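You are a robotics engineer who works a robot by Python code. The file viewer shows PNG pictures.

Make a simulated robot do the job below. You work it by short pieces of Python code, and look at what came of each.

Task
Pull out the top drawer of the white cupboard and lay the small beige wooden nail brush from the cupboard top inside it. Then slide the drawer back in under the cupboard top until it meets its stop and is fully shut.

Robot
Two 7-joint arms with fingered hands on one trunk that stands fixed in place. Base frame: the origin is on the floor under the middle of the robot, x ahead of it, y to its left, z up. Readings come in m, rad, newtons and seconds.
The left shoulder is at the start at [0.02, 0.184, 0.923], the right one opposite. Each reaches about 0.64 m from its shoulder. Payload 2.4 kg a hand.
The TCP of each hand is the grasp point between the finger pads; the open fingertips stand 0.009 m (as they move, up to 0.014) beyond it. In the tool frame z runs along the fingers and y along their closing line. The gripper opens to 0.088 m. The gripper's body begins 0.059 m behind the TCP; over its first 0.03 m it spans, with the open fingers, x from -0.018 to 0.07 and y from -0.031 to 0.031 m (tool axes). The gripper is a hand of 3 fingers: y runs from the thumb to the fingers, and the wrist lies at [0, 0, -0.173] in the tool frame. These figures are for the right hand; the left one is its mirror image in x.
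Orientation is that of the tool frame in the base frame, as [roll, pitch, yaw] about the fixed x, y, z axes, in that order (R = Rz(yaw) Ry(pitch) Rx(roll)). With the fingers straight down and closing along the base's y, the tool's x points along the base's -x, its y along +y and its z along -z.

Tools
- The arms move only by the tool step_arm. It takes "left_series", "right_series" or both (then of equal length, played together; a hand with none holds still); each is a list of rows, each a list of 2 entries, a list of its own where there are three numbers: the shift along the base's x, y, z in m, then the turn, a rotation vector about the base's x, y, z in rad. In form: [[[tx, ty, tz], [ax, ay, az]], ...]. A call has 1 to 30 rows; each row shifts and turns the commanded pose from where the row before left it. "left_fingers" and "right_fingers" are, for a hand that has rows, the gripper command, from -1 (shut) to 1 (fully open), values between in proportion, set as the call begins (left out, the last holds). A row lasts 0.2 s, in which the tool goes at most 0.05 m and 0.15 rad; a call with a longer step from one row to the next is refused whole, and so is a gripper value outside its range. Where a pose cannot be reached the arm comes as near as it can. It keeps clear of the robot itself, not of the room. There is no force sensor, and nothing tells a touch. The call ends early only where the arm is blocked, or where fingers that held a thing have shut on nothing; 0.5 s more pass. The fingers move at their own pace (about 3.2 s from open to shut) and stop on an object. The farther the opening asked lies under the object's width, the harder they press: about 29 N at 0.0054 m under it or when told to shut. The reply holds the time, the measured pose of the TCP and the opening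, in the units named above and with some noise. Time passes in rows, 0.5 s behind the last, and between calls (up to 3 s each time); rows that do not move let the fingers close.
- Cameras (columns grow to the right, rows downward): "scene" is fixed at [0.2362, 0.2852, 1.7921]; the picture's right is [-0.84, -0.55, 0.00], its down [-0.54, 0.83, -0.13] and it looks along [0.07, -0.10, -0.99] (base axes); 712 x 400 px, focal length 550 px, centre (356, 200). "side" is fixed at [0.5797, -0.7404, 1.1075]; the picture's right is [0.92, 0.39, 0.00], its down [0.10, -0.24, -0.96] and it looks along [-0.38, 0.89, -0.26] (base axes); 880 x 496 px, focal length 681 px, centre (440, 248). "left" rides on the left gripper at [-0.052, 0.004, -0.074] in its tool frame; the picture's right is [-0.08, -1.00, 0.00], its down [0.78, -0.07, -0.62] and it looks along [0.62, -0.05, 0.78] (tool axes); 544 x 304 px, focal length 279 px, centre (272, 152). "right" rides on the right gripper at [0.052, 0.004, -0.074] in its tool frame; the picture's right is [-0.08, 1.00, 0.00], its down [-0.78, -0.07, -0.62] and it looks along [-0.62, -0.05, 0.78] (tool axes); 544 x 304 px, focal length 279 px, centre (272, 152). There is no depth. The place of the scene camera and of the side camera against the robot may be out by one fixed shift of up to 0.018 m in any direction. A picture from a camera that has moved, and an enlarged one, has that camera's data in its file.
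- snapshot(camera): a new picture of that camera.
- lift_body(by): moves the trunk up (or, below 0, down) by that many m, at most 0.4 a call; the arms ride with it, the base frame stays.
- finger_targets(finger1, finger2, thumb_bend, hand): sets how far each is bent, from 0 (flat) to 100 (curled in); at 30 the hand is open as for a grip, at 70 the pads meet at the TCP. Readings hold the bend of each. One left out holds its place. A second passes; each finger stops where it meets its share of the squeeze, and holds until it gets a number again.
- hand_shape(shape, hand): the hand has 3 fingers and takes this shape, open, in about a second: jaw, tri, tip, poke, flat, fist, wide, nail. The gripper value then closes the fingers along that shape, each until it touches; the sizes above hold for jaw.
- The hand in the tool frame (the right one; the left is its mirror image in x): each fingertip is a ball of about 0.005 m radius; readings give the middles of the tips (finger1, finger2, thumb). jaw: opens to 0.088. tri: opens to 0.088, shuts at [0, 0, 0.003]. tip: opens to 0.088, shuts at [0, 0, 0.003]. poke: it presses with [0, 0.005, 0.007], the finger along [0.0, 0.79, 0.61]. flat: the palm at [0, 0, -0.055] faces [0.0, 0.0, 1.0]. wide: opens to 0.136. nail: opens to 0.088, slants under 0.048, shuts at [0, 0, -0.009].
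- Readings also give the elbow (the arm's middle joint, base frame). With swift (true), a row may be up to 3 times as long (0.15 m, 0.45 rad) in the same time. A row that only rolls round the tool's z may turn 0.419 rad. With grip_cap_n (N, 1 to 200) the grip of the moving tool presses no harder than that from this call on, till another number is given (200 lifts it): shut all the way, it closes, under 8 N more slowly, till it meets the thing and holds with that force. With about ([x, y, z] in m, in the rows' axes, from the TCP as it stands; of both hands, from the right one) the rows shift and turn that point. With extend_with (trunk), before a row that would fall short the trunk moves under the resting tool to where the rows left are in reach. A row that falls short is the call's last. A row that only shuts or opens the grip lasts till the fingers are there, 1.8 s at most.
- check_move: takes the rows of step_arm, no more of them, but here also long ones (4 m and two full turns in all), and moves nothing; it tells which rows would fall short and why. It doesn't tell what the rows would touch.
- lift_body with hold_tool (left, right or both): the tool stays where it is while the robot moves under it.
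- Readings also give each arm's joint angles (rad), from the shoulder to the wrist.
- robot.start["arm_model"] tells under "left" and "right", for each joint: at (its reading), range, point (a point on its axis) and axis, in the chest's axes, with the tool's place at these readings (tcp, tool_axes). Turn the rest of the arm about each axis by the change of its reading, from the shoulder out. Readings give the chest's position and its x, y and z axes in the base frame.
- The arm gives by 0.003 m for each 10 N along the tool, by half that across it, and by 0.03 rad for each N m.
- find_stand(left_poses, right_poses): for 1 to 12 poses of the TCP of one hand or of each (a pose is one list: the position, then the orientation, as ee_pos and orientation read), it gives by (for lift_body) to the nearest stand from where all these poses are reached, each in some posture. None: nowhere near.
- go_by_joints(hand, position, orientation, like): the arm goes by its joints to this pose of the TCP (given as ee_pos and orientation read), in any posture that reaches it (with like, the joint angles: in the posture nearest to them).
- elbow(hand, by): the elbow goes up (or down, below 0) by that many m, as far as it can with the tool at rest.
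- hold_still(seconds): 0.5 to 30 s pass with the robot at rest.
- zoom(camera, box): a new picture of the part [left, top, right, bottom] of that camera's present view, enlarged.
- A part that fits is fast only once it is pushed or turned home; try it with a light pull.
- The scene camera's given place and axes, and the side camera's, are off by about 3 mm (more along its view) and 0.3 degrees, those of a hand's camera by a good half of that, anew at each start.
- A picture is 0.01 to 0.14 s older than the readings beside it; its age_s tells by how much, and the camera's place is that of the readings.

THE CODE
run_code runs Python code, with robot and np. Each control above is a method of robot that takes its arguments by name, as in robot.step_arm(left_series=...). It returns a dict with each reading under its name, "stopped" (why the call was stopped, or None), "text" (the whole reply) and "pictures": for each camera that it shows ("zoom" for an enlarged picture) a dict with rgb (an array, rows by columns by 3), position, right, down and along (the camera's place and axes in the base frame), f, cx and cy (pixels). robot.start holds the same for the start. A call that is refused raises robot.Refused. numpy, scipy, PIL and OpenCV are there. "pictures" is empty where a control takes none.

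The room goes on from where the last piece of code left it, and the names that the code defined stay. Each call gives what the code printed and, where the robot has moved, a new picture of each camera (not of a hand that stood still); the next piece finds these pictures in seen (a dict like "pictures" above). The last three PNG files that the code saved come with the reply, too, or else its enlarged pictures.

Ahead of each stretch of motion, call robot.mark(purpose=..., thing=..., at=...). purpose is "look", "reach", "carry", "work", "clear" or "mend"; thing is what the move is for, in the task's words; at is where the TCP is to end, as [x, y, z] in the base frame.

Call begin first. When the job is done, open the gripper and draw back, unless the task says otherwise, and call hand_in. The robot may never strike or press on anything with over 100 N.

Request:
begin()

```text
The code runs in /workdir/runs/start0.
clock: 0.0
left_ee_pos: [0.2899, 0.2653, 1.0493]
left_orientation: [-3.141, -0.001, 3.142]
left_finger_gap: 0.0881
left_shape: jaw
left_bend: [30.0, 30.0, 30.0]
left_fingertips: [[-0.0079, 0.0487, 0.003], [0.0085, 0.0491, 0.0019], [0.0, -0.0495, 0.0029]]
left_joint angles: [2.916, -0.063, -0.487, 1.185, 0.164, -1.782, 1.14]
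left_elbow: [0.0988, 0.1776, 1.1509]
right_ee_pos: [0.326, -0.0136, 1.0362]
right_orientation: [-3.141, 0.003, -3.14]
right_finger_gap: 0.0878
right_shape: jaw
right_bend: [30.0, 30.0, 30.0]
right_fingertips: [[0.008, 0.0486, 0.0044], [-0.008, 0.0491, 0.0032], [-0.0002, -0.0497, 0.0031]]
right_joint angles: [2.576, -0.173, 0.759, 0.674, -0.286, -1.922, -0.935]
right_elbow: [0.1604, -0.1229, 1.1099]
trunk travel left (down, up): [-0.136, 0.694]
chest position: [0.0015, 0.0009, 0.9225]
chest axes: [[1.0, 0.0, -0.0002], [0.0, 1.0, -0.0001], [0.0002, 0.0001, 1.0]]
at 0 s; pictures: scene, right, left, side
```

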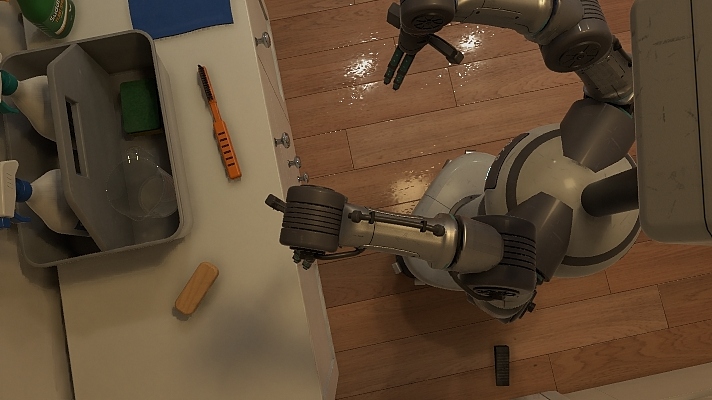

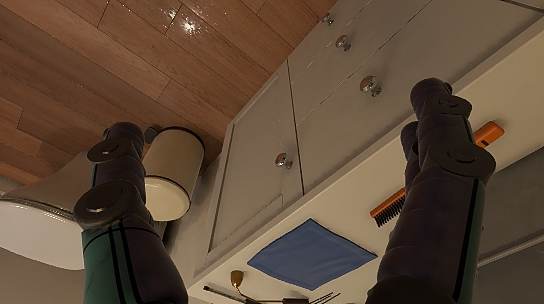

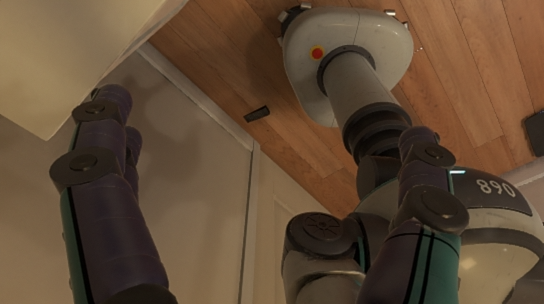

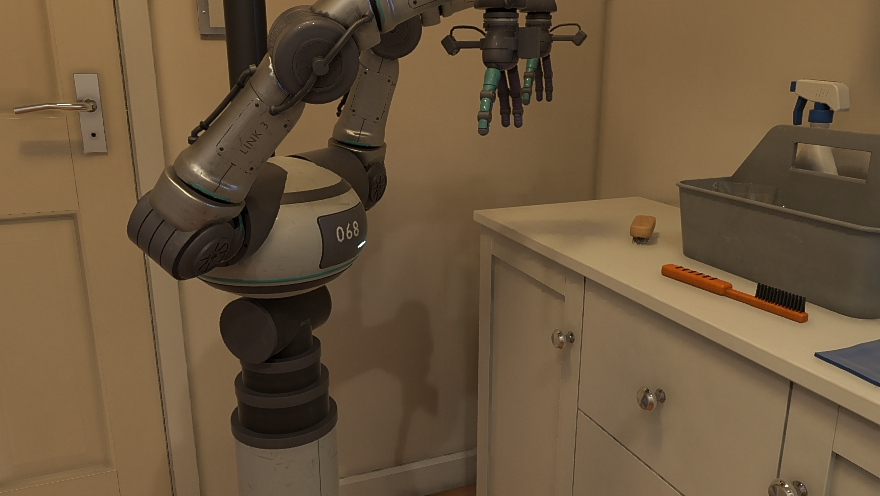

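```python
import json
print({k:(v if k not in('pictures','text') else None) for k,v in robot.start.items()})
for k,p in robot.start['pictures'].items():
    print(k,{a:(b if a!='rgb' else b.shape) for a,b in p.items()})
from PIL import Image
def save(p,n): Image.fromarray(p['rgb'].astype('uint8')).save(n)
z1=robot.zoom(camera='side',box=[460,180,880,496])['pictures']['zoom']
z2=robot.zoom(camera='scene',box=[130,0,430,400])['pictures']['zoom']
print({a:(b if a!='rgb' else b.shape) for a,b in z1.items()})
print({a:(b if a!='rgb' else b.shape) for a,b in z2.items()})
save(z1,'z1.png');save(z2,'z2.png')
```

```text
{'stopped': None, 'text': None, 'clock': 0.0, 'left_ee_pos': [0.2899, 0.2653, 1.0493], 'left_orientation': [-3.141, -0.001, 3.142], 'left_finger_gap': 0.0881, 'left_shape': 'jaw', 'left_bend': [30.0, 30.0, 30.0], 'left_fingertips': [[-0.0079, 0.0487, 0.003], [0.0085, 0.0491, 0.0019], [0.0, -0.0495, 0.0029]], 'left_joint angles': [2.916, -0.063, -0.487, 1.185, 0.164, -1.782, 1.14], 'left_elbow': [0.0988, 0.1776, 1.1509], 'right_ee_pos': [0.326, -0.0136, 1.0362], 'right_orientation': [-3.141, 0.003, -3.14], 'right_finger_gap': 0.0878, 'right_shape': 'jaw', 'right_bend': [30.0, 30.0, 30.0], 'right_fingertips': [[0.008, 0.0486, 0.0044], [-0.008, 0.0491, 0.0032], [-0.0002, -0.0497, 0.0031]], 'right_joint angles': [2.576, -0.173, 0.759, 0.674, -0.286, -1.922, -0.935], 'right_elbow': [0.1604, -0.1229, 1.1099], 'trunk travel left (down, up)': [-0.136, 0.694], 'chest position': [0.0015, 0.0009, 0.9225], 'chest axes': [[1.0, 0.0, -0.0002], [0.0, 1.0, -0.0001], [0.0002, 0.0001, 1.0]], 'pictures': None, 'arm_model': {'left': {'at': [2.91697, -0.0637, -0.48607, 1.18543, 0.16336, -1.78233, 1.14022], 'range': [[-1.15192, 2.96706], [-0.40143, 2.56563], [-2.56563, 2.56563], [0.03491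, 2.51327], [-2.86234, 2.86234], [-2.00713, 2.00713], [-3.00197, 3.00197]], 'point': [[0.0198, 0.1231, 0.0002], [0.0198, 0.1843, 0.0002], [0.0357, 0.1797, 0.0701], [0.0957, 0.1812, 0.2286], [0.1553, 0.2039, 0.2687], [0.2887, 0.2652, 0.3003], [0.2887, 0.2652, 0.2453]], 'axis': [[0.0, -1.0, -0.0001], [-0.9749, 0.0, 0.2226], [-0.2222, 0.0637, -0.9729], [-0.443, 0.8823, 0.1589], [-0.8884, -0.4081, -0.2102], [0.4175, -0.9087, 0.0], [-0.0002, -0.0001, 1.0]], 'slides': [False, False, False, False, False, False, False], 'tcp': [0.2887, 0.2652, 0.1272], 'tool_axes': [[-1.0, -0.0001, -0.0002], [-0.0001, 1.0, 0.0001], [0.0002, 0.0001, -1.0]]}, 'right': {'at': [2.57541, -0.17331, 0.75922, 0.6737, -0.28571, -1.92091, -0.9355], 'range': [[-1.15192, 2.96706], [-0.40143, 2.56563], [-2.56563, 2.56563], [0.03491, 2.51327], [-2.86234, 2.86234], [-2.00713, 2.00713], [-3.00197, 3.00197]], 'point': [[0.0198, -0.1232, 0.0002], [0.0198, -0.1844, 0.0002], [0.0577, -0.172, 0.0599], [0.1605, -0.1254, 0.1863], [0.2113, -0.097, 0.2342], [0.3247, -0.0133, 0.286], [0.3248, -0.0133, 0.231]], 'axis': [[0.0, -1.0, -0.0001], [0.844, 0.0, -0.5363], [0.5282, 0.1724, 0.8314], [-0.6481, 0.7145, 0.2636], [0.7551, 0.5577, 0.3446], [0.5939, -0.8046, 0.0009], [0.0019, 0.0003, -1.0]], 'slides': [False, False, False, False, False, False, False], 'tcp': [0.325, -0.0133, 0.1129], 'tool_axes': [[-1.0, -0.0006, -0.0019], [-0.0006, 1.0, 0.0003], [0.0019, 0.0003, -1.0]]}}}
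scene {'position': array([0.2362, 0.2852, 1.7921]), 'right': array([-0.8362, -0.5485,  0.    ]), 'down': array([-0.5441,  0.8296, -0.1253]), 'along': array([ 0.0687, -0.1048, -0.9921]), 'f': 549.5, 'cx': 356.0, 'cy': 200.0, 'age_s': 0.025, 'rgb': (400, 712, 3)}
right {'position': array([ 0.2744, -0.0083,  1.1083]), 'right': array([8.370e-02, 9.965e-01, 4.000e-04]), 'down': array([ 0.7799, -0.0658,  0.6225]), 'along': array([ 0.6203, -0.0518, -0.7826]), 'f': 278.6, 'cx': 272.0, 'cy': 152.0, 'age_s': 0.04, 'rgb': (304, 544, 3)}
left {'position': array([0.3414, 0.27  , 1.1228]), 'right': array([ 0.0833, -0.9965, -0.0015]), 'down': array([-0.7806, -0.0662,  0.6215]), 'along': array([-0.6194, -0.0506, -0.7835]), 'f': 278.6, 'cx': 272.0, 'cy': 152.0, 'age_s': 0.041, 'rgb': (304, 544, 3)}
side {'position': array([ 0.5797, -0.7404,  1.1075]), 'right': array([0.9188, 0.3948, 0.    ]), 'down': array([ 0.1037, -0.2414, -0.9649]), 'along': array([-0.3809,  0.8865, -0.2628]), 'f': 681.4, 'cx': 440.0, 'cy': 248.0, 'age_s': 0.042, 'rgb': (496, 880, 3)}
{'position': array([ 0.5797, -0.7404,  1.1075]), 'right': array([0.9188, 0.3948, 0.    ]), 'down': array([ 0.1037, -0.2414, -0.9649]), 'along': array([-0.3809,  0.8865, -0.2628]), 'f': 1069.5, 'cx': 189.4, 'cy': 106.7, 'age_s': 0.042, 'rgb': (496, 880, 3)}
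{'position': array([0.2362, 0.2852, 1.7921]), 'right': array([-0.8362, -0.5485,  0.    ]), 'down': array([-0.5441,  0.8296, -0.1253]), 'along': array([ 0.0687, -0.1048, -0.9921]), 'f': 549.5, 'cx': 356.0, 'cy': 200.0, 'age_s': 0.025, 'rgb': (400, 712, 3)}
at 0 s; pictures: z1.png, z2.png
```

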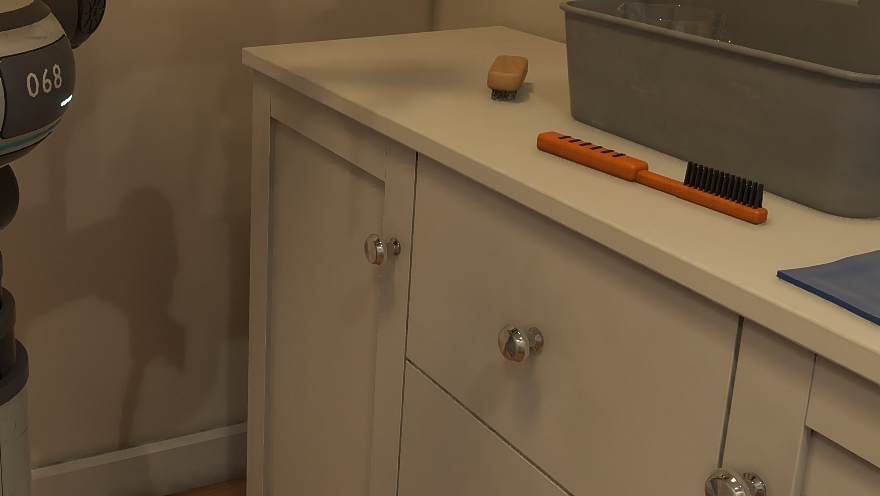

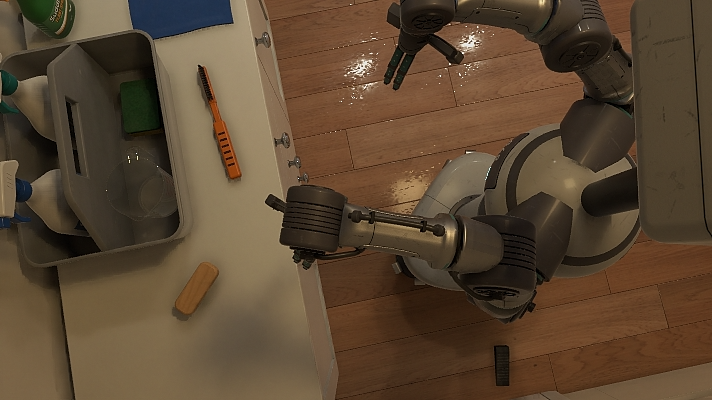

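```python
def Z(cam,cx,cy,w):
    sz={'scene':(712,400),'side':(880,496),'left':(544,304),'right':(544,304)}[cam]
    h=w*sz[1]/sz[0]
    l=min(max(cx-w/2,0),sz[0]-w);t=min(max(cy-h/2,0),sz[1]-h)
    return robot.zoom(camera=cam,box=[l,t,l+w,t+h])['pictures']['zoom']
def ray(p,u,v):
    d=np.array(p['along'])+np.array(p['right'])*(u-p['cx'])/p['f']+np.array(p['down'])*(v-p['cy'])/p['f']
    return np.array(p['position']),d/np.linalg.norm(d)
def tri(*rs):
    A=np.zeros((3,3));b=np.zeros(3)
    for o,d in rs:
        M=np.eye(3)-np.outer(d,d);A+=M;b+=M@o
    x=np.linalg.solve(A,b)
    return x,[np.linalg.norm(np.cross(x-o,d)) for o,d in rs]
def onz(p,u,v,z):
    o,d=ray(p,u,v);return o+d*(z-o[2])/d[2]
def proj(p,x):
    r=np.array(x)-p['position'];z=r@p['along']
    return np.array([p['cx']+p['f']*(r@p['right'])/z,p['cy']+p['f']*(r@p['down'])/z])
np.set_printoptions(precision=4,suppress=True)
k1=Z('scene',285,155,120);k2=Z('side',650,398,147);k3=Z('right',360,70,130)
save(k1,'a.png');save(k2,'b.png');save(k3,'c.png')
```

```text
at 0 s; pictures: a.png, b.png, c.png
```

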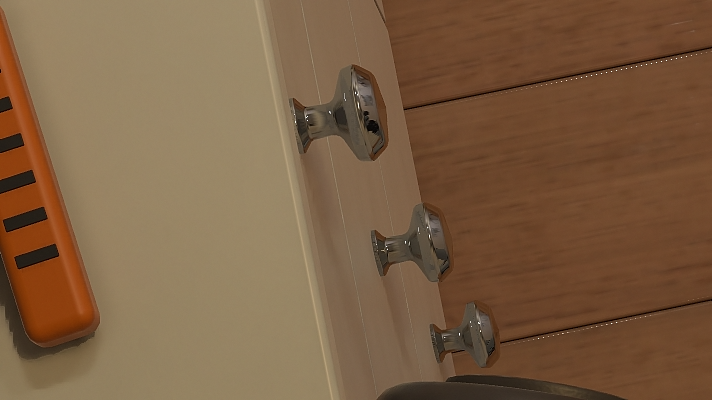

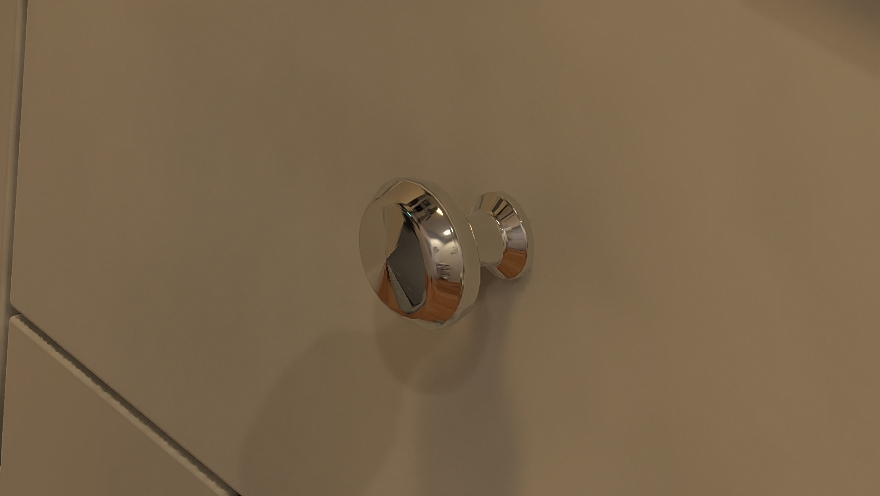

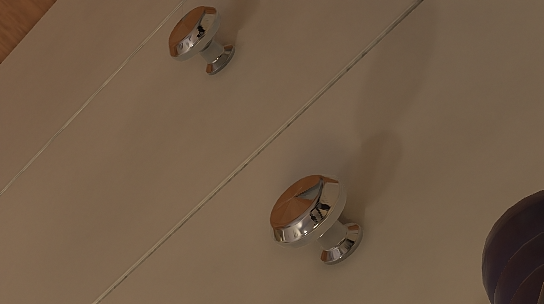

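```python
for nm,(a,b,c) in {'head':((360,113),(420,253),(309,211)),'base':((296,126),(503,236),(342,243))}.items():
    ra,rb,rc=ray(k1,*a),ray(k2,*b),ray(k3,*c)
    print(nm,tri(ra,rb),tri(ra,rc),tri(rb,rc),tri(ra,rb,rc),sep='\n  ')
x=tri(ray(k1,360,113),ray(k2,420,253))[0]
print('diam',97/k1['f']*((x-k1['position'])@k1['along']),150/k2['f']*((x-k2['position'])@k2['along']))
b1=Z('scene',196,290,140);b2=Z('side',645,230,147)
h1=Z('side',520,90,200)
save(b1,'a.png');save(b2,'b.png');save(h1,'c.png')
from scipy.spatial.transform import Rotation as Rot
S=robot.start
for h in('left','right'):
    R=Rot.from_euler('xyz',S[h+'_orientation']).as_matrix()
    for t in S[h+'_fingertips']:
        x=np.array(S[h+'_ee_pos'])+R@t
        print(h,x,proj(h1,x),proj(S['pictures']['scene'],x))
```

```text
head
  (array([0.5063, 0.1418, 0.6664]), [np.float64(1.816458733826466e-05), np.float64(1.816458733841662e-05)])
  (array([0.5055, 0.1423, 0.6492]), [np.float64(0.00547655712175253), np.float64(0.005476557121752426)])
  (array([0.5009, 0.1434, 0.6614]), [np.float64(0.006381211224783332), np.float64(0.006381211224783278)])
  (array([0.5029, 0.1422, 0.6625]), [np.float64(0.004329952485630736), np.float64(0.004630615568276416), np.float64(0.008397181482397126)])
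base
  (array([0.5227, 0.158 , 0.6662]), [np.float64(4.532381491841855e-05), np.float64(4.532381491854894e-05)])
  (array([0.5222, 0.1587, 0.6481]), [np.float64(0.005516163711910395), np.float64(0.005516163711910228)])
  (array([0.5172, 0.1595, 0.661 ]), [np.float64(0.006694943911020214), np.float64(0.006694943911020131)])
  (array([0.5192, 0.1584, 0.662 ]), [np.float64(0.004362512817831296), np.float64(0.004938867935923643), np.float64(0.008702645539968341)])
diam 0.03422605217069079 0.03404939907007683
left [0.2978 0.314  1.0463] [533.4142 306.6606] [306.1118 262.1619]
left [0.2814 0.3144 1.0474] [488.8081 302.3416] [315.9956 269.1281]
left [0.2899 0.2158 1.0464] [430.394  321.6492] [350.9851 204.8523]
right [0.3179 0.035  1.0317] [331.7998 418.4629] [404.1543  90.4199]
right [0.3339 0.0355 1.033 ] [389.3571 415.7916] [394.6134  84.5042]
right [ 0.3263 -0.0633  1.0331] [232.434  449.3697] [435.986   32.1603]
at 0 s; pictures: a.png, b.png, c.png
```

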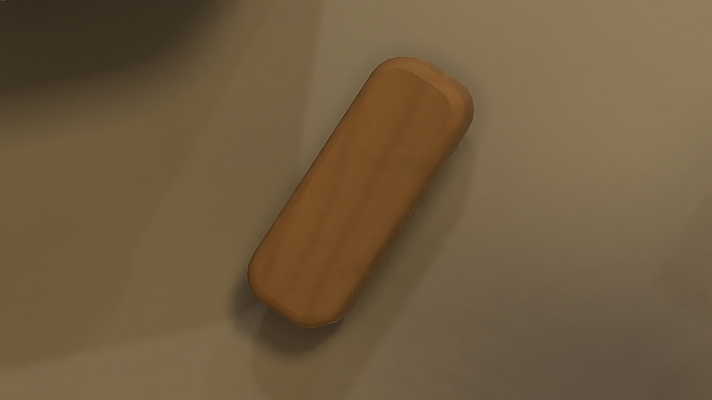

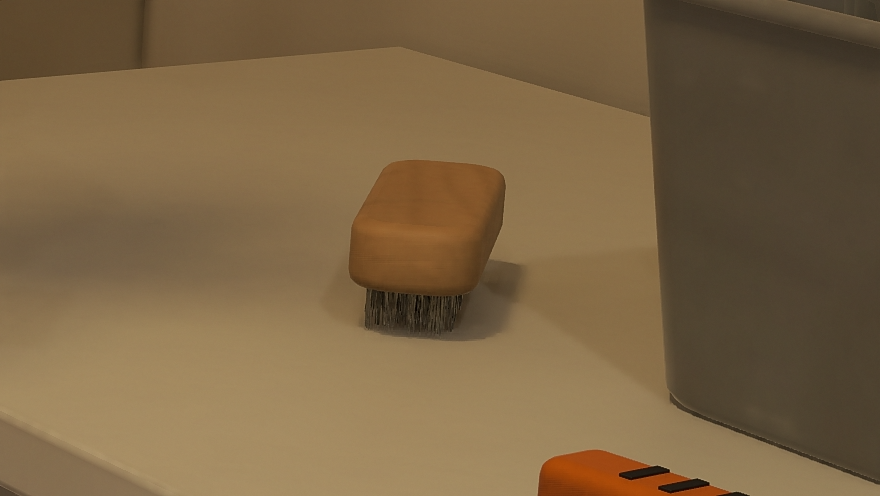

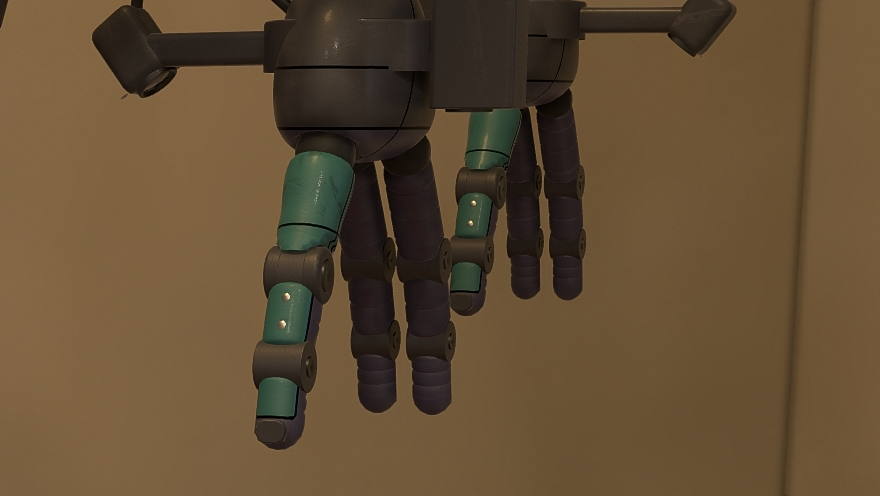

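```python
h2=Z('scene',425,60,140);h3=Z('scene',315,250,120)
save(h2,'a.png');save(h3,'b.png')
for h in('left','right'):
    R=Rot.from_euler('xyz',S[h+'_orientation']).as_matrix()
    for t in S[h+'_fingertips']:
        x=np.array(S[h+'_ee_pos'])+R@t
        print(h,x,proj(h2,x),proj(h3,x))
```

```text
left [0.2978 0.314  1.0463] [-248.6171 1228.1374] [303.3028 272.1195]
left [0.2814 0.3144 1.0474] [-198.3507 1263.5657] [361.9457 313.4516]
left [0.2899 0.2158 1.0464] [-20.4046 936.6772] [569.5453 -67.9105]
right [0.3179 0.035  1.0317] [249.9989 354.7071] [ 885.0095 -746.8617]
right [0.3339 0.0355 1.033 ] [201.4765 324.6215] [ 828.4013 -781.9609]
right [ 0.3263 -0.0633  1.0331] [411.8858  58.4153] [ 1073.8737 -1092.5284]
at 0 s; pictures: a.png, b.png
```

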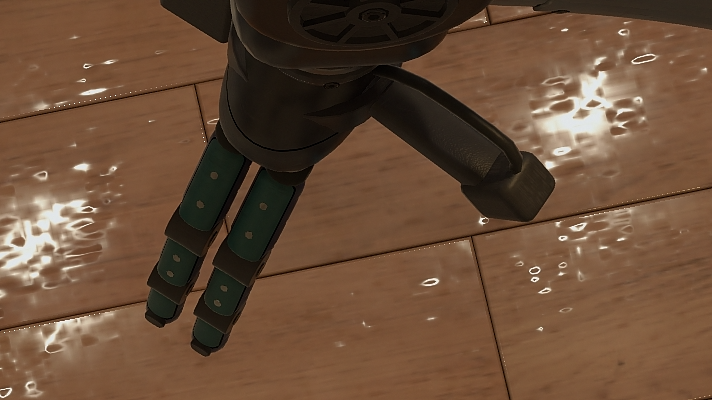

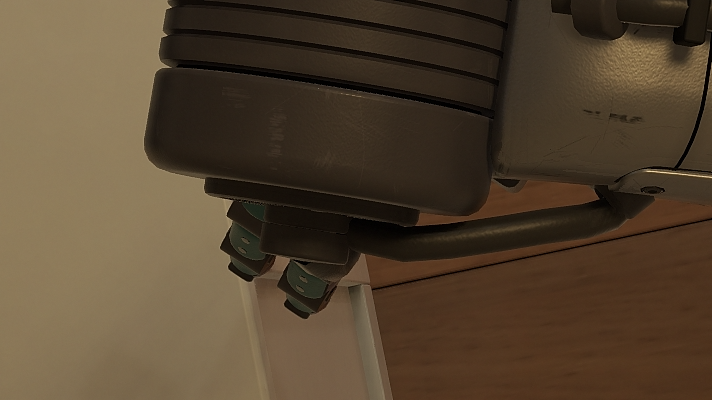

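```python
from scipy.optimize import least_squares
tips={}
for h in('left','right'):
    R=Rot.from_euler('xyz',S[h+'_orientation']).as_matrix()
    tips[h]=[np.array(S[h+'_ee_pos'])+R@t for t in S[h+'_fingertips']]
obs=[(h1,tips['right'][2],(279,428)),(h1,tips['right'][0],(377,395)),(h1,tips['right'][1],(432,396)),
(h1,tips['left'][2],(467,299)),(h1,tips['left'][1],(525,285)),(h1,tips['left'][0],(568,286)),
(h2,tips['right'][0],(207,334)),(h2,tips['right'][1],(161,305)),(h3,tips['left'][0],(251,254)),(h3,tips['left'][1],(307,293))]
r=least_squares(lambda s:np.concatenate([proj(p,x+s)-uv for p,x,uv in obs]),np.zeros(3))
SH=r.x;print(SH,r.fun)
def fr(p,u,v):
    o,d=ray(p,u,v);return o-SH,d
def fz(p,u,v,z):
    o,d=fr(p,u,v);return o+d*(z-o[2])/d[2]
def fproj(p,x): return proj(p,np.array(x)+SH)
for nm,(a,b,c) in {'head':((360,113),(420,253),(309,211)),'base':((296,126),(503,236),(342,243))}.items():
    print(nm,tri(fr(k1,*a),fr(k2,*b),ray(k3,*c)))
print('knob2',tri(fr(k1,432,242),ray(k3,195,34)))
# brush top centre
print('brush',tri(fr(b1,356,194),fr(b2,430,195)))
for uv in[(428,78),(284,308),(316,160),(405,217),(441,68),(280,315)]: print(fz(b1,*uv,0.82))
sc=S['pictures']['scene'];sd=S['pictures']['side'];rc=S['pictures']['right']
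e1=Z('scene',225,40,160);e2=Z('side',800,350,160);e3=Z('right',310,220,160)
save(e1,'a.png');save(e2,'b.png');save(e3,'c.png')
```

```text
[0.0117 0.0029 0.0061] [ 4.0076 -3.5009  0.0946  1.2656  3.2399 -2.583   1.2426  3.928  -1.3777
  0.1526  0.5829  3.3831  4.1046 -0.0537  1.2292 -1.3574 -0.2181  0.0676
  2.7035  2.6551]
head (array([0.4946, 0.1396, 0.6604]), [np.float64(0.0007385953933438242), np.float64(0.000416485762147523), np.float64(0.0009544571469666729)])
base (array([0.5108, 0.1557, 0.6601]), [np.float64(0.0006256912228097388), np.float64(0.0002745524849208223), np.float64(0.0007569565091843042)])
knob2 (array([0.4934, 0.1389, 0.4303]), [np.float64(0.00030437285458919766), np.float64(0.000304372854589469)])
brush (array([0.4359, 0.4601, 0.8345]), [np.float64(0.000607997072314582), np.float64(0.0006079970723144522)])
[0.4406 0.417  0.82  ]
[0.4368 0.5073 0.82  ]
[0.4566 0.4608 0.82  ]
[0.42   0.4598 0.82  ]
[0.4388 0.4118 0.82  ]
[0.4366 0.5099 0.82  ]
at 0 s; pictures: a.png, b.png, c.png
```

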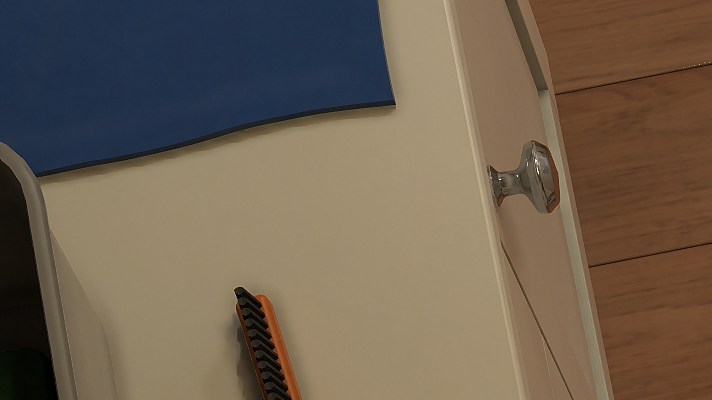

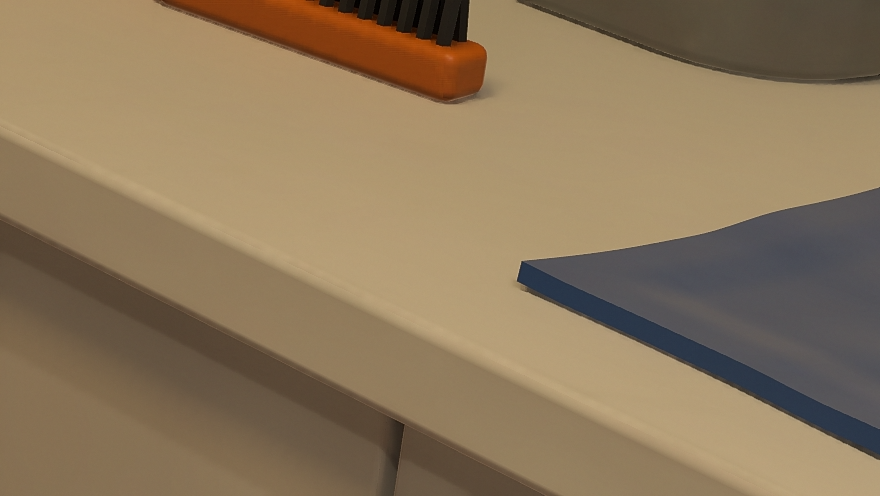

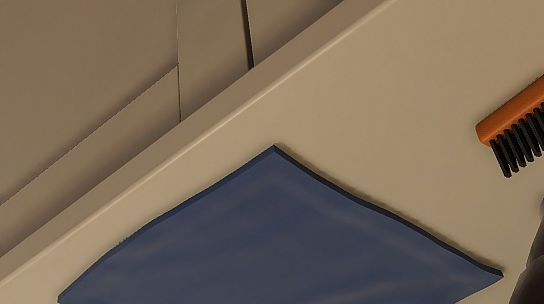

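```python
print('cloth corner top',tri(fr(e1,394,100),fr(e2,523,261),ray(e3,275,150)))
zt=0.80
for z in(0.798,0.80,0.802):
    A=fz(e1,447,10,z);B=fz(e1,520,390,z);C=fz(k1,258,10,z);D=fz(k1,329,390,z);E=fz(sc,322,398,z)
    F=fz(e2,0,126,z);G=fz(e2,740,487,z);H=fz(z1,243,49,z)
    print(z,A,B,C,D,E,F,G,H,np.degrees(np.arctan2(*(E-A)[[1,0]])),np.degrees(np.arctan2(*(H-G)[[1,0]])))
print('right knob',tri(fr(e1,540,177),ray(rc,282,160)), tri(fr(e1,540,177),fr(z1,728,487)))
print('brush bottom', fz(b2,410,331,0.80))
```

```text
cloth corner top (array([0.6687, 0.025 , 0.8054]), [np.float64(0.0009834295430756817), np.float64(0.00073651254941845), np.float64(0.00108011114060347)])
0.798 [ 0.676  -0.0234  0.798 ] [0.555  0.0978 0.798 ] [0.5065 0.1467 0.798 ] [0.4208 0.2334 0.798 ] [0.1525 0.4995 0.798 ] [0.5751 0.0806 0.798 ] [ 0.6976 -0.0474  0.798 ] [0.0779 0.5803 0.798 ] 135.03183002302208 134.63455349762467
0.8 [ 0.6751 -0.0228  0.8   ] [0.5543 0.0982 0.8   ] [0.506 0.147 0.8  ] [0.4204 0.2335 0.8   ] [0.1527 0.4991 0.8   ] [0.5751 0.0751 0.8   ] [ 0.6968 -0.052   0.8   ] [0.0811 0.5716 0.8   ] 135.03183002302208 134.63455349762464
0.802 [ 0.6742 -0.0222  0.802 ] [0.5536 0.0986 0.802 ] [0.5054 0.1473 0.802 ] [0.42   0.2336 0.802 ] [0.1528 0.4987 0.802 ] [0.575  0.0697 0.802 ] [ 0.6959 -0.0566  0.802 ] [0.0843 0.5629 0.802 ] 135.03183002302208 134.63455349762464
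right knob (array([ 0.652 , -0.0195,  0.6619]), [np.float64(0.0008739229499069459), np.float64(0.0008739229499069459)]) (array([ 0.6531, -0.0201,  0.6627]), [np.float64(0.0008592784951278553), np.float64(0.0008592784951280526)])
brush bottom [0.4368 0.4344 0.8   ]
at 0 s; pictures: none, as the robot has not moved
```

```python
N=np.array([1,1,0])/2**.5;T=np.array([-1,1,0])/2**.5;U=np.array([0,0,1.])
def P(n,t,z): return N*n+T*t+U*z
def ntz(x): return np.array([x@N,x@T,x[2]])
def fn(p,u,v,n):
    o,d=fr(p,u,v);return o+d*(n-o@N)/(d@N)
for uv in[(417,153),(406,358),(742,318),(572,494)]: print(ntz(fn(z1,*uv,0.473)))
for uv in[(296,126),(291,128),(333,120),(360,113),(386,108),(351,66),(371,161)]: print('knob',ntz(fz(k1,*uv,0.6604)))
for uv in[(441,68),(280,315),(372,72),(251,257),(467,131),(349,312)]: print('brush',fz(b1,*uv,0.829))
AM=S['arm_model']
def fk(h,q,cz=0.9225):
    m=AM[h];R=np.eye(3);p=np.zeros(3);pts=[];axs=[]
    for i in range(7):
        a=np.array(m['axis'][i]);a/=np.linalg.norm(a);c=np.array(m['point'][i])
        pts.append(R@c+p);axs.append(R@a)
        Ri=Rot.from_rotvec(a*(q[i]-m['at'][i])).as_matrix()
        p=R@(c-Ri@c)+p;R=R@Ri
    off=np.array([0.0015,0.0005,cz])
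    return R@np.array(m['tcp'])+p+off,R@np.array(m['tool_axes']).T,np.array(pts)+off,np.array(axs)
for e in(0.035,0.2,0.4,0.6,0.8,1.0,1.5):
    q=list(AM['left']['at']);q[3]=e;_,_,pts,_=fk('left',q);print(e,np.linalg.norm(pts[5]-pts[1]))
def frame(z,y):
    z=np.array(z,float);z/=np.linalg.norm(z);y=np.array(y,float);y-=z*(y@z);y/=np.linalg.norm(y);return np.column_stack([np.cross(y,z),y,z])
def eul(R): return Rot.from_matrix(R).as_euler('xyz')
def pose(p,R): return [float(v) for v in list(p)+list(eul(R))]
for tilt in(0,15,25):
  for sg in(1,-1):
    a=np.radians(tilt);R=frame(N*np.cos(a)-U*np.sin(a),sg*T)
    r=robot.find_stand(right_poses=[pose(P(n,-0.251,0.6604),R) for n in(0.452,0.35,0.24)])
    print(tilt,sg,r['text'])
```

```text
[ 0.473  -0.0532  0.7714]
[ 0.473  -0.0551  0.5424]
[ 0.473  -0.4483  0.7706]
[ 0.473  -0.3114  0.5431]
knob [ 0.4709 -0.2516  0.6604]
knob [ 0.4728 -0.2512  0.6604]
knob [ 0.4578 -0.251   0.6604]
knob [ 0.448  -0.2516  0.6604]
knob [ 0.4386 -0.2515  0.6604]
knob [ 0.4479 -0.2689  0.6604]
knob [ 0.4474 -0.2338  0.6604]
brush [0.4368 0.4105 0.829 ]
brush [0.4346 0.5078 0.829 ]
brush [0.4557 0.4245 0.829 ]
brush [0.454  0.4975 0.829 ]
brush [0.4172 0.4231 0.829 ]
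brush [0.4158 0.4943 0.829 ]
0.035 0.46093697568859077
0.2 0.46302326544010103
0.4 0.46133632969550514
0.6 0.4550472297444425
0.8 0.44421911558120847
1.0 0.42896075683828744
1.5 0.37254495945537847
code7:29: UserWarning: Gimbal lock detected. Setting third angle to zero since it is not possible to uniquely determine all angles.
  r=robot.find_stand(right_poses=[pose(P(n,-0.251,0.6604),R) for n in(0.452,0.35,0.24)])
0 1 by: None
0 -1 by: None
15 1 by: -0.1
15 -1 by: -0.1
25 1 by: -0.1
25 -1 by: -0.1
at 0 s; pictures: scene, side
```

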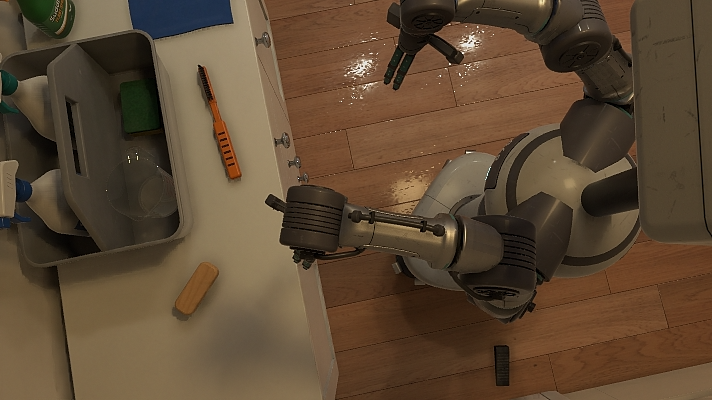

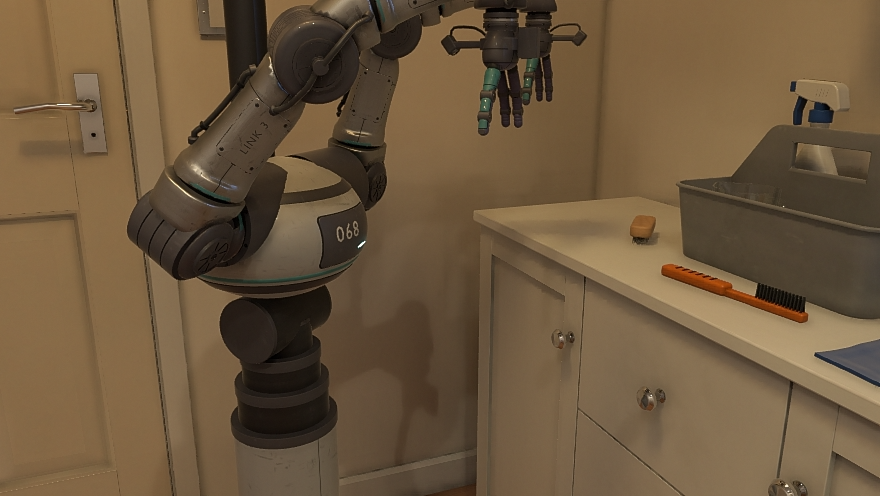

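```python
import warnings;warnings.filterwarnings('ignore')
def ik(h,p,R,q0,cz,it=60):
    q=np.array(q0,float);rg=np.array(AM[h]['range'])
    for _ in range(it):
        x,Rq,pts,axs=fk(h,q,cz)
        e=np.concatenate([p-x,0.3*Rot.from_matrix(R@Rq.T).as_rotvec()])
        if np.linalg.norm(e)<1e-4:break
        J=np.vstack([np.cross(axs,x-pts).T,0.3*axs.T])
        w=np.ones(7)
        for k in range(3):
            Jw=J*w;dq=w*(Jw.T@np.linalg.solve(Jw@Jw.T+1e-4*np.eye(6),e))
            bad=((q+dq<rg[:,0])&(q<=rg[:,0]+1e-6))|((q+dq>rg[:,1])&(q>=rg[:,1]-1e-6))
            if not bad.any():break
            w[bad]=0
        dq*=min(1,0.3/max(abs(dq).max(),1e-9));q=np.clip(q+dq,rg[:,0],rg[:,1])
    return q,np.linalg.norm(e)
def cur(h,s): return np.array(s[h+'_ee_pos']),Rot.from_euler('xyz',s[h+'_orientation']).as_matrix()
def rows_from(path):
    return [[[float(v) for v in b[0]-a[0]],[float(v) for v in Rot.from_matrix(b[1]@a[1].T).as_rotvec()]] for a,b in zip(path[:-1],path[1:])]
def line(a,b,n=None,ds=0.035,da=0.12):
    rv=Rot.from_matrix(b[1]@a[1].T).as_rotvec()
    if n is None:n=int(np.ceil(max(np.linalg.norm(b[0]-a[0])/ds,np.linalg.norm(rv)/da,1)))
    return [(a[0]+(b[0]-a[0])*i/n,Rot.from_rotvec(rv*i/n).as_matrix()@a[1]) for i in range(n+1)]
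def sim(h,path,q0,cz,every=4):
    q=q0;qs=[]
    for i,(p,R) in enumerate(path):
        q,e=ik(h,p,R,q,cz);qs.append(q)
        if every and(i%every==0 or i==len(path)-1 or e>1e-3):
            pts=fk(h,q,cz)[2];print(' ',i,q.round(2),'err %.4f'%e,'elb',ntz(pts[3]).round(3),'wr',ntz(pts[5]).round(3))
    return qs
cz=0.9225-0.1
a=np.radians(15);zk=N*np.cos(a)-U*np.sin(a)
p0,R0=cur('right',S)
for nm,y in(('cam down',T),('cam up',-T),('fing up',U),('fing down',-U)):
    R=frame(zk,y);print(nm,np.degrees(Rot.from_matrix(R@R0.T).magnitude()))
    path=line((p0-U*0.1,R0),(P(0.39,-0.251,0.67),R));path+=line(path[-1],(P(0.452,-0.251,0.66),R))[1:];path+=line(path[-1],(P(0.23,-0.251,0.66),R))[1:]
    sim('right',path,S['right_joint angles'],cz)
    print(robot.check_move(right_series=rows_from(path)[:30])['text'])
```

```text
cam down 85.55806351992243
  0 [ 2.58 -0.17  0.76  0.68 -0.29 -1.92 -0.94] err 0.0000 elb [ 0.025 -0.203  1.009] wr [ 0.221 -0.24   1.109]
  4 [ 2.7  -0.02  0.77  1.43 -0.43 -0.98 -0.95] err 0.0000 elb [-0.015 -0.214  1.031] wr [ 0.206 -0.224  1.013]
  8 [ 2.65 -0.2   0.53  1.77 -0.66 -0.04 -0.84] err 0.0000 elb [ 0.019 -0.195  1.016] wr [ 0.201 -0.225  0.891]
  12 [ 2.21 -0.4   0.29  1.64 -0.35  0.73 -1.36] err 0.0001 elb [ 0.09  -0.208  0.932] wr [ 0.215 -0.244  0.751]
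  16 [ 1.89 -0.36  0.33  1.28 -0.44  0.68 -1.51] err 0.0000 elb [ 0.104 -0.233  0.869] wr [ 0.253 -0.251  0.705]
  20 [ 2.11 -0.21  0.27  2.02 -0.45  1.18 -1.65] err 0.0000 elb [ 0.075 -0.256  0.921] wr [ 0.126 -0.251  0.705]
  22 [ 2.13 -0.13  0.17  2.29 -0.54  1.41 -1.73] err 0.0000 elb [ 0.062 -0.271  0.926] wr [ 0.063 -0.251  0.705]
every row is in reach
right fingertips at the last pose, as now bent (base frame): [[0.306, 0.022, 0.75], [0.309, 0.024, 0.766], [0.377, -0.048, 0.758]]
cam up 144.78389051219693
  0 [ 2.58 -0.17  0.76  0.68 -0.29 -1.92 -0.94] err 0.0000 elb [ 0.025 -0.203  1.009] wr [ 0.221 -0.24   1.109]
  4 [ 2.52 -0.04  0.74  0.95 -0.12 -1.57 -0.59] err 0.0000 elb [ 0.013 -0.236  1.005] wr [ 0.225 -0.284  1.054]
  8 [ 2.46  0.09  0.71  1.23  0.03 -1.12 -0.37] err 0.0000 elb [ 0.001 -0.266  0.996] wr [ 0.218 -0.312  0.985]
  12 [ 2.34  0.18  0.72  1.47  0.19 -0.64 -0.27] err 0.0000 elb [-0.003 -0.295  0.974] wr [ 0.208 -0.32   0.907]
  16 [ 2.06  0.29  0.89  1.61  0.34 -0.13 -0.29] err 0.0000 elb [ 0.003 -0.331  0.919] wr [ 0.204 -0.306  0.827]
  20 [ 1.53  0.34  1.33  1.6   0.22  0.34 -0.3 ] err 0.0000 elb [ 0.011 -0.349  0.806] wr [ 0.212 -0.272  0.75 ]
  24 [ 1.28 -0.03  1.51  0.99  0.06  0.26 -0.22] err 0.0000 elb [ 0.07  -0.283  0.753] wr [ 0.285 -0.251  0.705]
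  28 [ 1.17  0.51  1.55  1.87 -0.08  0.62 -0.21] err 0.0000 elb [-0.036 -0.355  0.736] wr [ 0.158 -0.251  0.705]
  31 [ 1.06  0.86  1.55  2.29 -0.21  0.68 -0.19] err 0.0000 elb [-0.123 -0.37   0.736] wr [ 0.063 -0.251  0.705]
every row is in reach
right fingertips at the last pose, as now bent (base frame): [[0.401, -0.022, 0.766], [0.398, -0.025, 0.75], [0.329, 0.046, 0.758]]
fing up 85.73924549240516
  0 [ 2.58 -0.17  0.76  0.68 -0.29 -1.92 -0.94] err 0.0000 elb [ 0.025 -0.203  1.009] wr [ 0.221 -0.24   1.109]
  4 [ 2.62  0.05  0.75  1.35 -0.23 -1.04 -0.7 ] err 0.0000 elb [-0.014 -0.238  1.021] wr [ 0.206 -0.263  1.013]
  8 [ 2.44  0.09  0.69  1.68 -0.22 -0.2  -0.61] err 0.0000 elb [ 0.003 -0.269  0.992] wr [ 0.201 -0.269  0.891]
  12 [ 1.95  0.05  0.74  1.62 -0.3   0.51 -0.61] err 0.0001 elb [ 0.052 -0.303  0.895] wr [ 0.215 -0.257  0.751]
  16 [ 1.7  -0.06  0.8   1.28 -0.41  0.52 -0.56] err 0.0000 elb [ 0.077 -0.289  0.836] wr [ 0.253 -0.251  0.705]
  20 [ 1.87  0.28  0.67  2.02 -0.47  0.92 -0.68] err 0.0000 elb [ 0.013 -0.343  0.873] wr [ 0.126 -0.251  0.705]
  22 [ 1.91  0.44  0.55  2.29 -0.59  1.05 -0.74] err 0.0000 elb [-0.026 -0.362  0.876] wr [ 0.063 -0.251  0.705]
every row is in reach
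right fingertips at the last pose, as now bent (base frame): [[0.346, 0.003, 0.805], [0.357, -0.008, 0.805], [0.332, -0.021, 0.71]]
fing down 144.4718079716345
  0 [ 2.58 -0.17  0.76  0.68 -0.29 -1.92 -0.94] err 0.0000 elb [ 0.025 -0.203  1.009] wr [ 0.221 -0.24   1.109]
  4 [ 2.7  -0.14  0.79  1.16 -0.47 -1.42 -1.13] err 0.0000 elb [ 0.004 -0.192  1.027] wr [ 0.224 -0.2    1.053]
  8 [ 2.75 -0.16  0.77  1.51 -0.72 -0.92 -1.2 ] err 0.0000 elb [ 0.    -0.181  1.031] wr [ 0.218 -0.176  0.985]
  12 [ 2.81 -0.37  0.58  1.75 -1.07 -0.33 -1.05] err 0.0000 elb [ 0.02  -0.139  1.022] wr [ 0.208 -0.172  0.907]
  16 [ 2.47 -0.26  0.63  1.83 -2.53 -0.57 -0.21] err 0.0001 elb [ 0.051 -0.203  0.987] wr [ 0.204 -0.191  0.826]
  19 [ 1.54  0.26  1.4   1.74 -2.86 -0.89 -1.45] err 0.0029 elb [ 0.027 -0.339  0.811] wr [ 0.21  -0.217  0.771]
  20 [ 1.04  0.23  1.95  1.67 -2.86 -0.85 -2.18] err 0.0101 elb [ 0.012 -0.316  0.711] wr [ 0.214 -0.235  0.756]
  24 [ 0.94 -0.14  2.21  0.99 -2.63 -0.4  -3.  ] err 0.0000 elb [ 0.063 -0.247  0.696] wr [ 0.285 -0.251  0.705]
  28 [ 0.55  0.28  2.31  1.87 -2.79 -0.72 -2.86] err 0.0000 elb [-0.051 -0.277  0.632] wr [ 0.158 -0.251  0.705]
  31 [ 0.3   0.6   2.42  2.29 -2.79 -0.74 -2.8 ] err 0.0000 elb [-0.144 -0.286  0.63 ] wr [ 0.063 -0.251  0.705]
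right hand would fall short: row 19, 20, 21, 22, 26, 27, 28, 29, 30 (row 19: joint 5 at its end (1 is at the shoulder); short by 0.005 m and 0.035 rad; another posture of the arm reaches the last pose; with extend_with the robot looks for a place from which the rows are in reach)
right fingertips at the last pose, as now bent (base frame): [[0.361, -0.004, 0.711], [0.35, 0.008, 0.711], [0.374, 0.02, 0.807]]
at 0 s; pictures: scene, side
```

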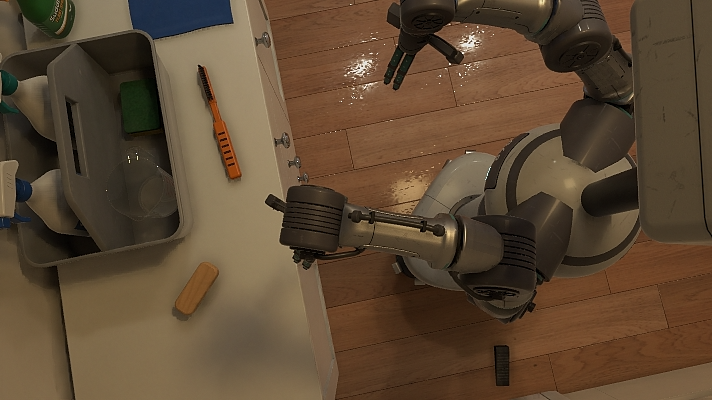

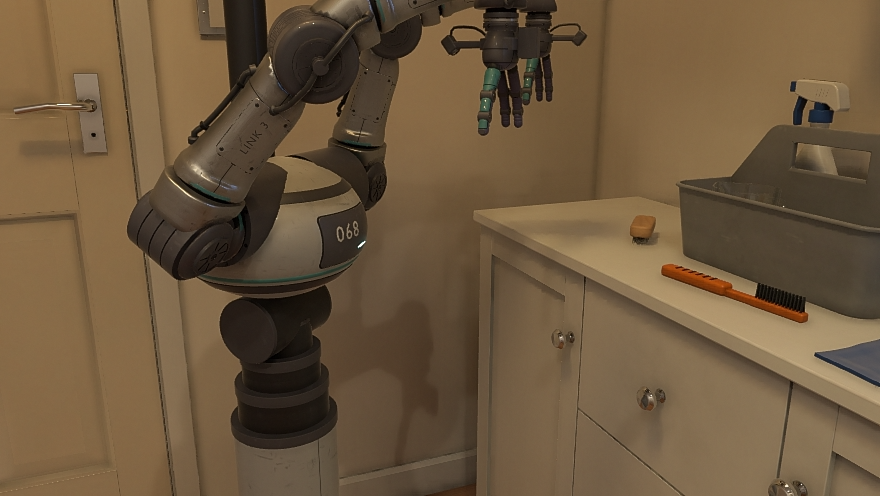

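```python
# caddy rim corner
for uv in [(190,222),(187,232),(178,238)]:
    x,e=tri(fr(sc,*uv),fr(z1,561,5));print('caddy',x,ntz(x),e)
print('caddy base',fz(b2,670,398,0.8),ntz(fz(b2,670,398,0.8)))
def Rz(a):return Rot.from_rotvec([0,0,np.radians(a)]).as_matrix()
def Rbrush(al,be,yaw=91.2):
    al,be=np.radians([al,be]);z=np.array([np.sin(al)*np.cos(be),-np.sin(be),-np.cos(al)*np.cos(be)])
    return Rz(yaw)@frame(z,[0,1,0])
cz=0.8525
pl,Rl=cur('left',S)
for al,be in((45,0),(40,8),(35,12)):
    print(al,be);Rg=Rbrush(al,be);G=np.array([0.436,0.459,0.822])
    path=line((pl-U*0.07,Rl),(G-0.07*Rg[:,2],Rg));path+=line(path[-1],(G,Rg))[1:];print('grasp at',len(path)-1)
    path+=line(path[-1],(G+[-0.03,-0.02,0.06],Rg))[1:]
    Rp=Rz(-125)@Rg
    path+=line(path[-1],(P(0.37,-0.28,0.86),Rp))[1:];path+=line(path[-1],(P(0.37,-0.28,0.587),Rp))[1:]
    sim('left',path,S['left_joint angles'],cz,every=3)
w1=Z('scene',340,230,220);save(w1,'a.png')
```

```text
caddy [0.4888 0.3646 0.9192] [ 0.6034 -0.0878  0.9192] [np.float64(0.0037110599332257884), np.float64(0.003711059933225582)]
caddy [0.4861 0.3807 0.9161] [ 0.613  -0.0745  0.9161] [np.float64(0.005319718365225427), np.float64(0.005319718365225599)]
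caddy [0.4888 0.3959 0.9148] [ 0.6256 -0.0657  0.9148] [np.float64(0.0014015523571526132), np.float64(0.001401552357152387)]
caddy base [0.511  0.3894 0.8   ] [ 0.6367 -0.086   0.8   ]
45 0
grasp at 17
  0 [ 2.92 -0.07 -0.49  1.19  0.16 -1.78  1.14] err 0.0000 elb [0.197 0.06  1.081] wr [ 0.393 -0.017  1.152]
  3 [ 2.85 -0.12 -0.59  1.26  0.19 -1.54  1.36] err 0.0000 elb [0.198 0.042 1.076] wr [ 0.404 -0.023  1.128]
  6 [ 2.73 -0.18 -0.69  1.3   0.22 -1.33  1.61] err 0.0000 elb [0.207 0.017 1.064] wr [ 0.42  -0.036  1.099]
  9 [ 2.56 -0.22 -0.8   1.25  0.24 -1.18  1.91] err 0.0000 elb [ 0.225 -0.012  1.041] wr [ 0.442 -0.057  1.066]
  12 [ 2.32 -0.2  -0.94  1.09  0.25 -1.15  2.27] err 0.0000 elb [ 0.257 -0.034  1.005] wr [ 0.473 -0.081  1.031]
  15 [ 2.04 -0.04 -1.08  0.64  0.24 -1.32  2.69] err 0.0000 elb [ 0.31  -0.031  0.951] wr [ 0.514 -0.108  0.994]
  18 [ 2.05 -0.02 -1.08  0.81  0.24 -1.14  2.63] err 0.0000 elb [ 0.313 -0.025  0.953] wr [ 0.53  -0.069  0.974]
  21 [ 2.28 -0.26 -0.99  1.23  0.27 -0.91  2.4 ] err 0.0000 elb [ 0.25  -0.047  0.996] wr [ 0.471 -0.075  1.002]
  24 [ 2.49 -0.39 -0.76  1.53  0.33 -0.65  2.12] err 0.0000 elb [ 0.201 -0.046  1.022] wr [ 0.419 -0.085  0.999]
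  27 [ 2.7  -0.38 -0.48  1.7   0.32 -0.46  1.88] err 0.0000 elb [ 0.175 -0.023  1.048] wr [ 0.38  -0.091  0.995]
  30 [ 2.82 -0.26 -0.23  1.78  0.29 -0.34  1.65] err 0.0000 elb [0.175 0.007 1.066] wr [ 0.356 -0.098  0.992]
  33 [ 2.84 -0.1  -0.    1.77  0.21 -0.28  1.44] err 0.0000 elb [0.197 0.032 1.072] wr [ 0.345 -0.112  0.988]
  36 [ 2.75  0.06  0.21  1.68  0.12 -0.32  1.24] err 0.0000 elb [0.233 0.04  1.064] wr [ 0.343 -0.137  0.985]
  39 [ 2.57  0.14  0.37  1.63  0.05 -0.28  1.06] err 0.0000 elb [0.268 0.027 1.04 ] wr [ 0.346 -0.16   0.948]
  42 [ 2.3   0.18  0.39  1.72 -0.    0.04  0.98] err 0.0000 elb [0.305 0.002 0.993] wr [ 0.346 -0.16   0.846]
  45 [ 1.94  0.2   0.45  1.6  -0.1   0.24  0.92] err 0.0000 elb [ 0.334 -0.021  0.916] wr [ 0.346 -0.16   0.744]
  46 [ 1.81  0.2   0.47  1.52 -0.15  0.27  0.9 ] err 0.0000 elb [ 0.338 -0.025  0.886] wr [ 0.346 -0.16   0.709]
40 8
grasp at 16
  0 [ 2.92 -0.07 -0.49  1.19  0.16 -1.78  1.14] err 0.0000 elb [0.197 0.06  1.081] wr [ 0.393 -0.017  1.152]
  3 [ 2.86 -0.11 -0.59  1.27  0.2  -1.53  1.36] err 0.0000 elb [0.2   0.046 1.077] wr [ 0.407 -0.015  1.128]
  6 [ 2.76 -0.15 -0.69  1.32  0.25 -1.29  1.61] err 0.0000 elb [0.209 0.025 1.067] wr [ 0.424 -0.022  1.098]
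  9 [ 2.59 -0.18 -0.8   1.3   0.3  -1.11  1.9 ] err 0.0000 elb [ 0.227 -0.001  1.047] wr [ 0.446 -0.036  1.066]
  12 [ 2.37 -0.18 -0.93  1.17  0.33 -1.03  2.26] err 0.0000 elb [ 0.256 -0.026  1.013] wr [ 0.476 -0.056  1.03 ]
  15 [ 2.13 -0.06 -1.03  0.96  0.35 -1.    2.54] err 0.0000 elb [ 0.3   -0.027  0.969] wr [ 0.52  -0.059  0.98 ]
  18 [ 2.26 -0.1  -1.04  1.08  0.33 -1.    2.45] err 0.0000 elb [ 0.283 -0.022  0.994] wr [ 0.504 -0.039  1.013]
  21 [ 2.46 -0.26 -0.84  1.42  0.39 -0.74  2.15] err 0.0000 elb [ 0.232 -0.029  1.025] wr [ 0.452 -0.052  1.01 ]
  24 [ 2.65 -0.28 -0.6   1.62  0.42 -0.57  1.86] err 0.0000 elb [ 0.201 -0.012  1.049] wr [ 0.413 -0.061  1.006]
  27 [ 2.79 -0.19 -0.35  1.71  0.41 -0.46  1.61] err 0.0000 elb [0.193 0.015 1.066] wr [ 0.388 -0.072  1.003]
  30 [ 2.83 -0.06 -0.13  1.72  0.36 -0.43  1.39] err 0.0000 elb [0.206 0.038 1.072] wr [ 0.374 -0.088  0.999]
  33 [ 2.77  0.06  0.07  1.65  0.3  -0.47  1.19] err 0.0000 elb [0.232 0.046 1.066] wr [ 0.37  -0.114  0.996]
  36 [ 2.63  0.12  0.27  1.47  0.24 -0.6   0.99] err 0.0000 elb [0.26  0.032 1.048] wr [ 0.371 -0.152  0.992]
  39 [ 2.44  0.17  0.36  1.52  0.22 -0.43  0.83] err 0.0000 elb [0.289 0.016 1.018] wr [ 0.372 -0.167  0.923]
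  42 [ 2.15  0.24  0.44  1.56  0.19 -0.16  0.69] err 0.0000 elb [ 0.326 -0.001  0.961] wr [ 0.372 -0.167  0.821]
  45 [ 1.76  0.28  0.57  1.39  0.1  -0.02  0.56] err 0.0000 elb [ 0.348 -0.013  0.876] wr [ 0.372 -0.167  0.718]
35 12
grasp at 16
  0 [ 2.92 -0.07 -0.49  1.19  0.16 -1.78  1.14] err 0.0000 elb [0.197 0.06  1.081] wr [ 0.393 -0.017  1.152]
  3 [ 2.86 -0.09 -0.59  1.26  0.21 -1.54  1.35] err 0.0000 elb [0.203 0.05  1.077] wr [ 0.411 -0.01   1.129]
  6 [ 2.77 -0.11 -0.69  1.3   0.27 -1.32  1.59] err 0.0000 elb [0.213 0.033 1.068] wr [ 0.429 -0.011  1.101]
  9 [ 2.63 -0.13 -0.79  1.29  0.33 -1.13  1.86] err 0.0000 elb [0.231 0.011 1.052] wr [ 0.451 -0.02   1.071]
  12 [ 2.43 -0.13 -0.9   1.19  0.38 -1.02  2.19] err 0.0000 elb [ 0.258 -0.011  1.024] wr [ 0.479 -0.035  1.039]
  15 [ 2.2  -0.03 -0.98  1.02  0.41 -0.95  2.45] err 0.0000 elb [ 0.3   -0.016  0.983] wr [ 0.521 -0.038  0.989]
  18 [ 2.32 -0.06 -1.    1.11  0.39 -0.97  2.38] err 0.0000 elb [ 0.283 -0.01   1.005] wr [ 0.504 -0.022  1.021]
  21 [ 2.51 -0.18 -0.8   1.41  0.43 -0.76  2.07] err 0.0000 elb [ 0.238 -0.012  1.034] wr [ 0.459 -0.036  1.017]
  24 [ 2.68 -0.19 -0.57  1.58  0.46 -0.63  1.79] err 0.0000 elb [0.213 0.004 1.055] wr [ 0.425 -0.048  1.014]
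  27 [ 2.78 -0.12 -0.35  1.65  0.45 -0.57  1.54] err 0.0000 elb [0.208 0.026 1.067] wr [ 0.403 -0.063  1.01 ]
  30 [ 2.8  -0.02 -0.15  1.64  0.41 -0.58  1.33] err 0.0000 elb [0.219 0.04  1.069] wr [ 0.392 -0.085  1.007]
  33 [ 2.72  0.06  0.04  1.53  0.37 -0.65  1.13] err 0.0000 elb [0.24  0.039 1.061] wr [ 0.387 -0.117  1.003]
  36 [ 2.57  0.08  0.22  1.33  0.33 -0.8   0.95] err 0.0000 elb [0.261 0.019 1.04 ] wr [ 0.387 -0.161  1.   ]
  39 [ 2.41  0.11  0.3   1.39  0.33 -0.64  0.79] err 0.0000 elb [0.285 0.002 1.013] wr [ 0.386 -0.178  0.93 ]
  42 [ 2.14  0.17  0.37  1.44  0.32 -0.37  0.62] err 0.0000 elb [ 0.318 -0.013  0.961] wr [ 0.386 -0.178  0.828]
  45 [ 1.79  0.2   0.47  1.28  0.29 -0.23  0.47] err 0.0000 elb [ 0.338 -0.026  0.881] wr [ 0.386 -0.178  0.726]
at 0 s; pictures: a.png
```

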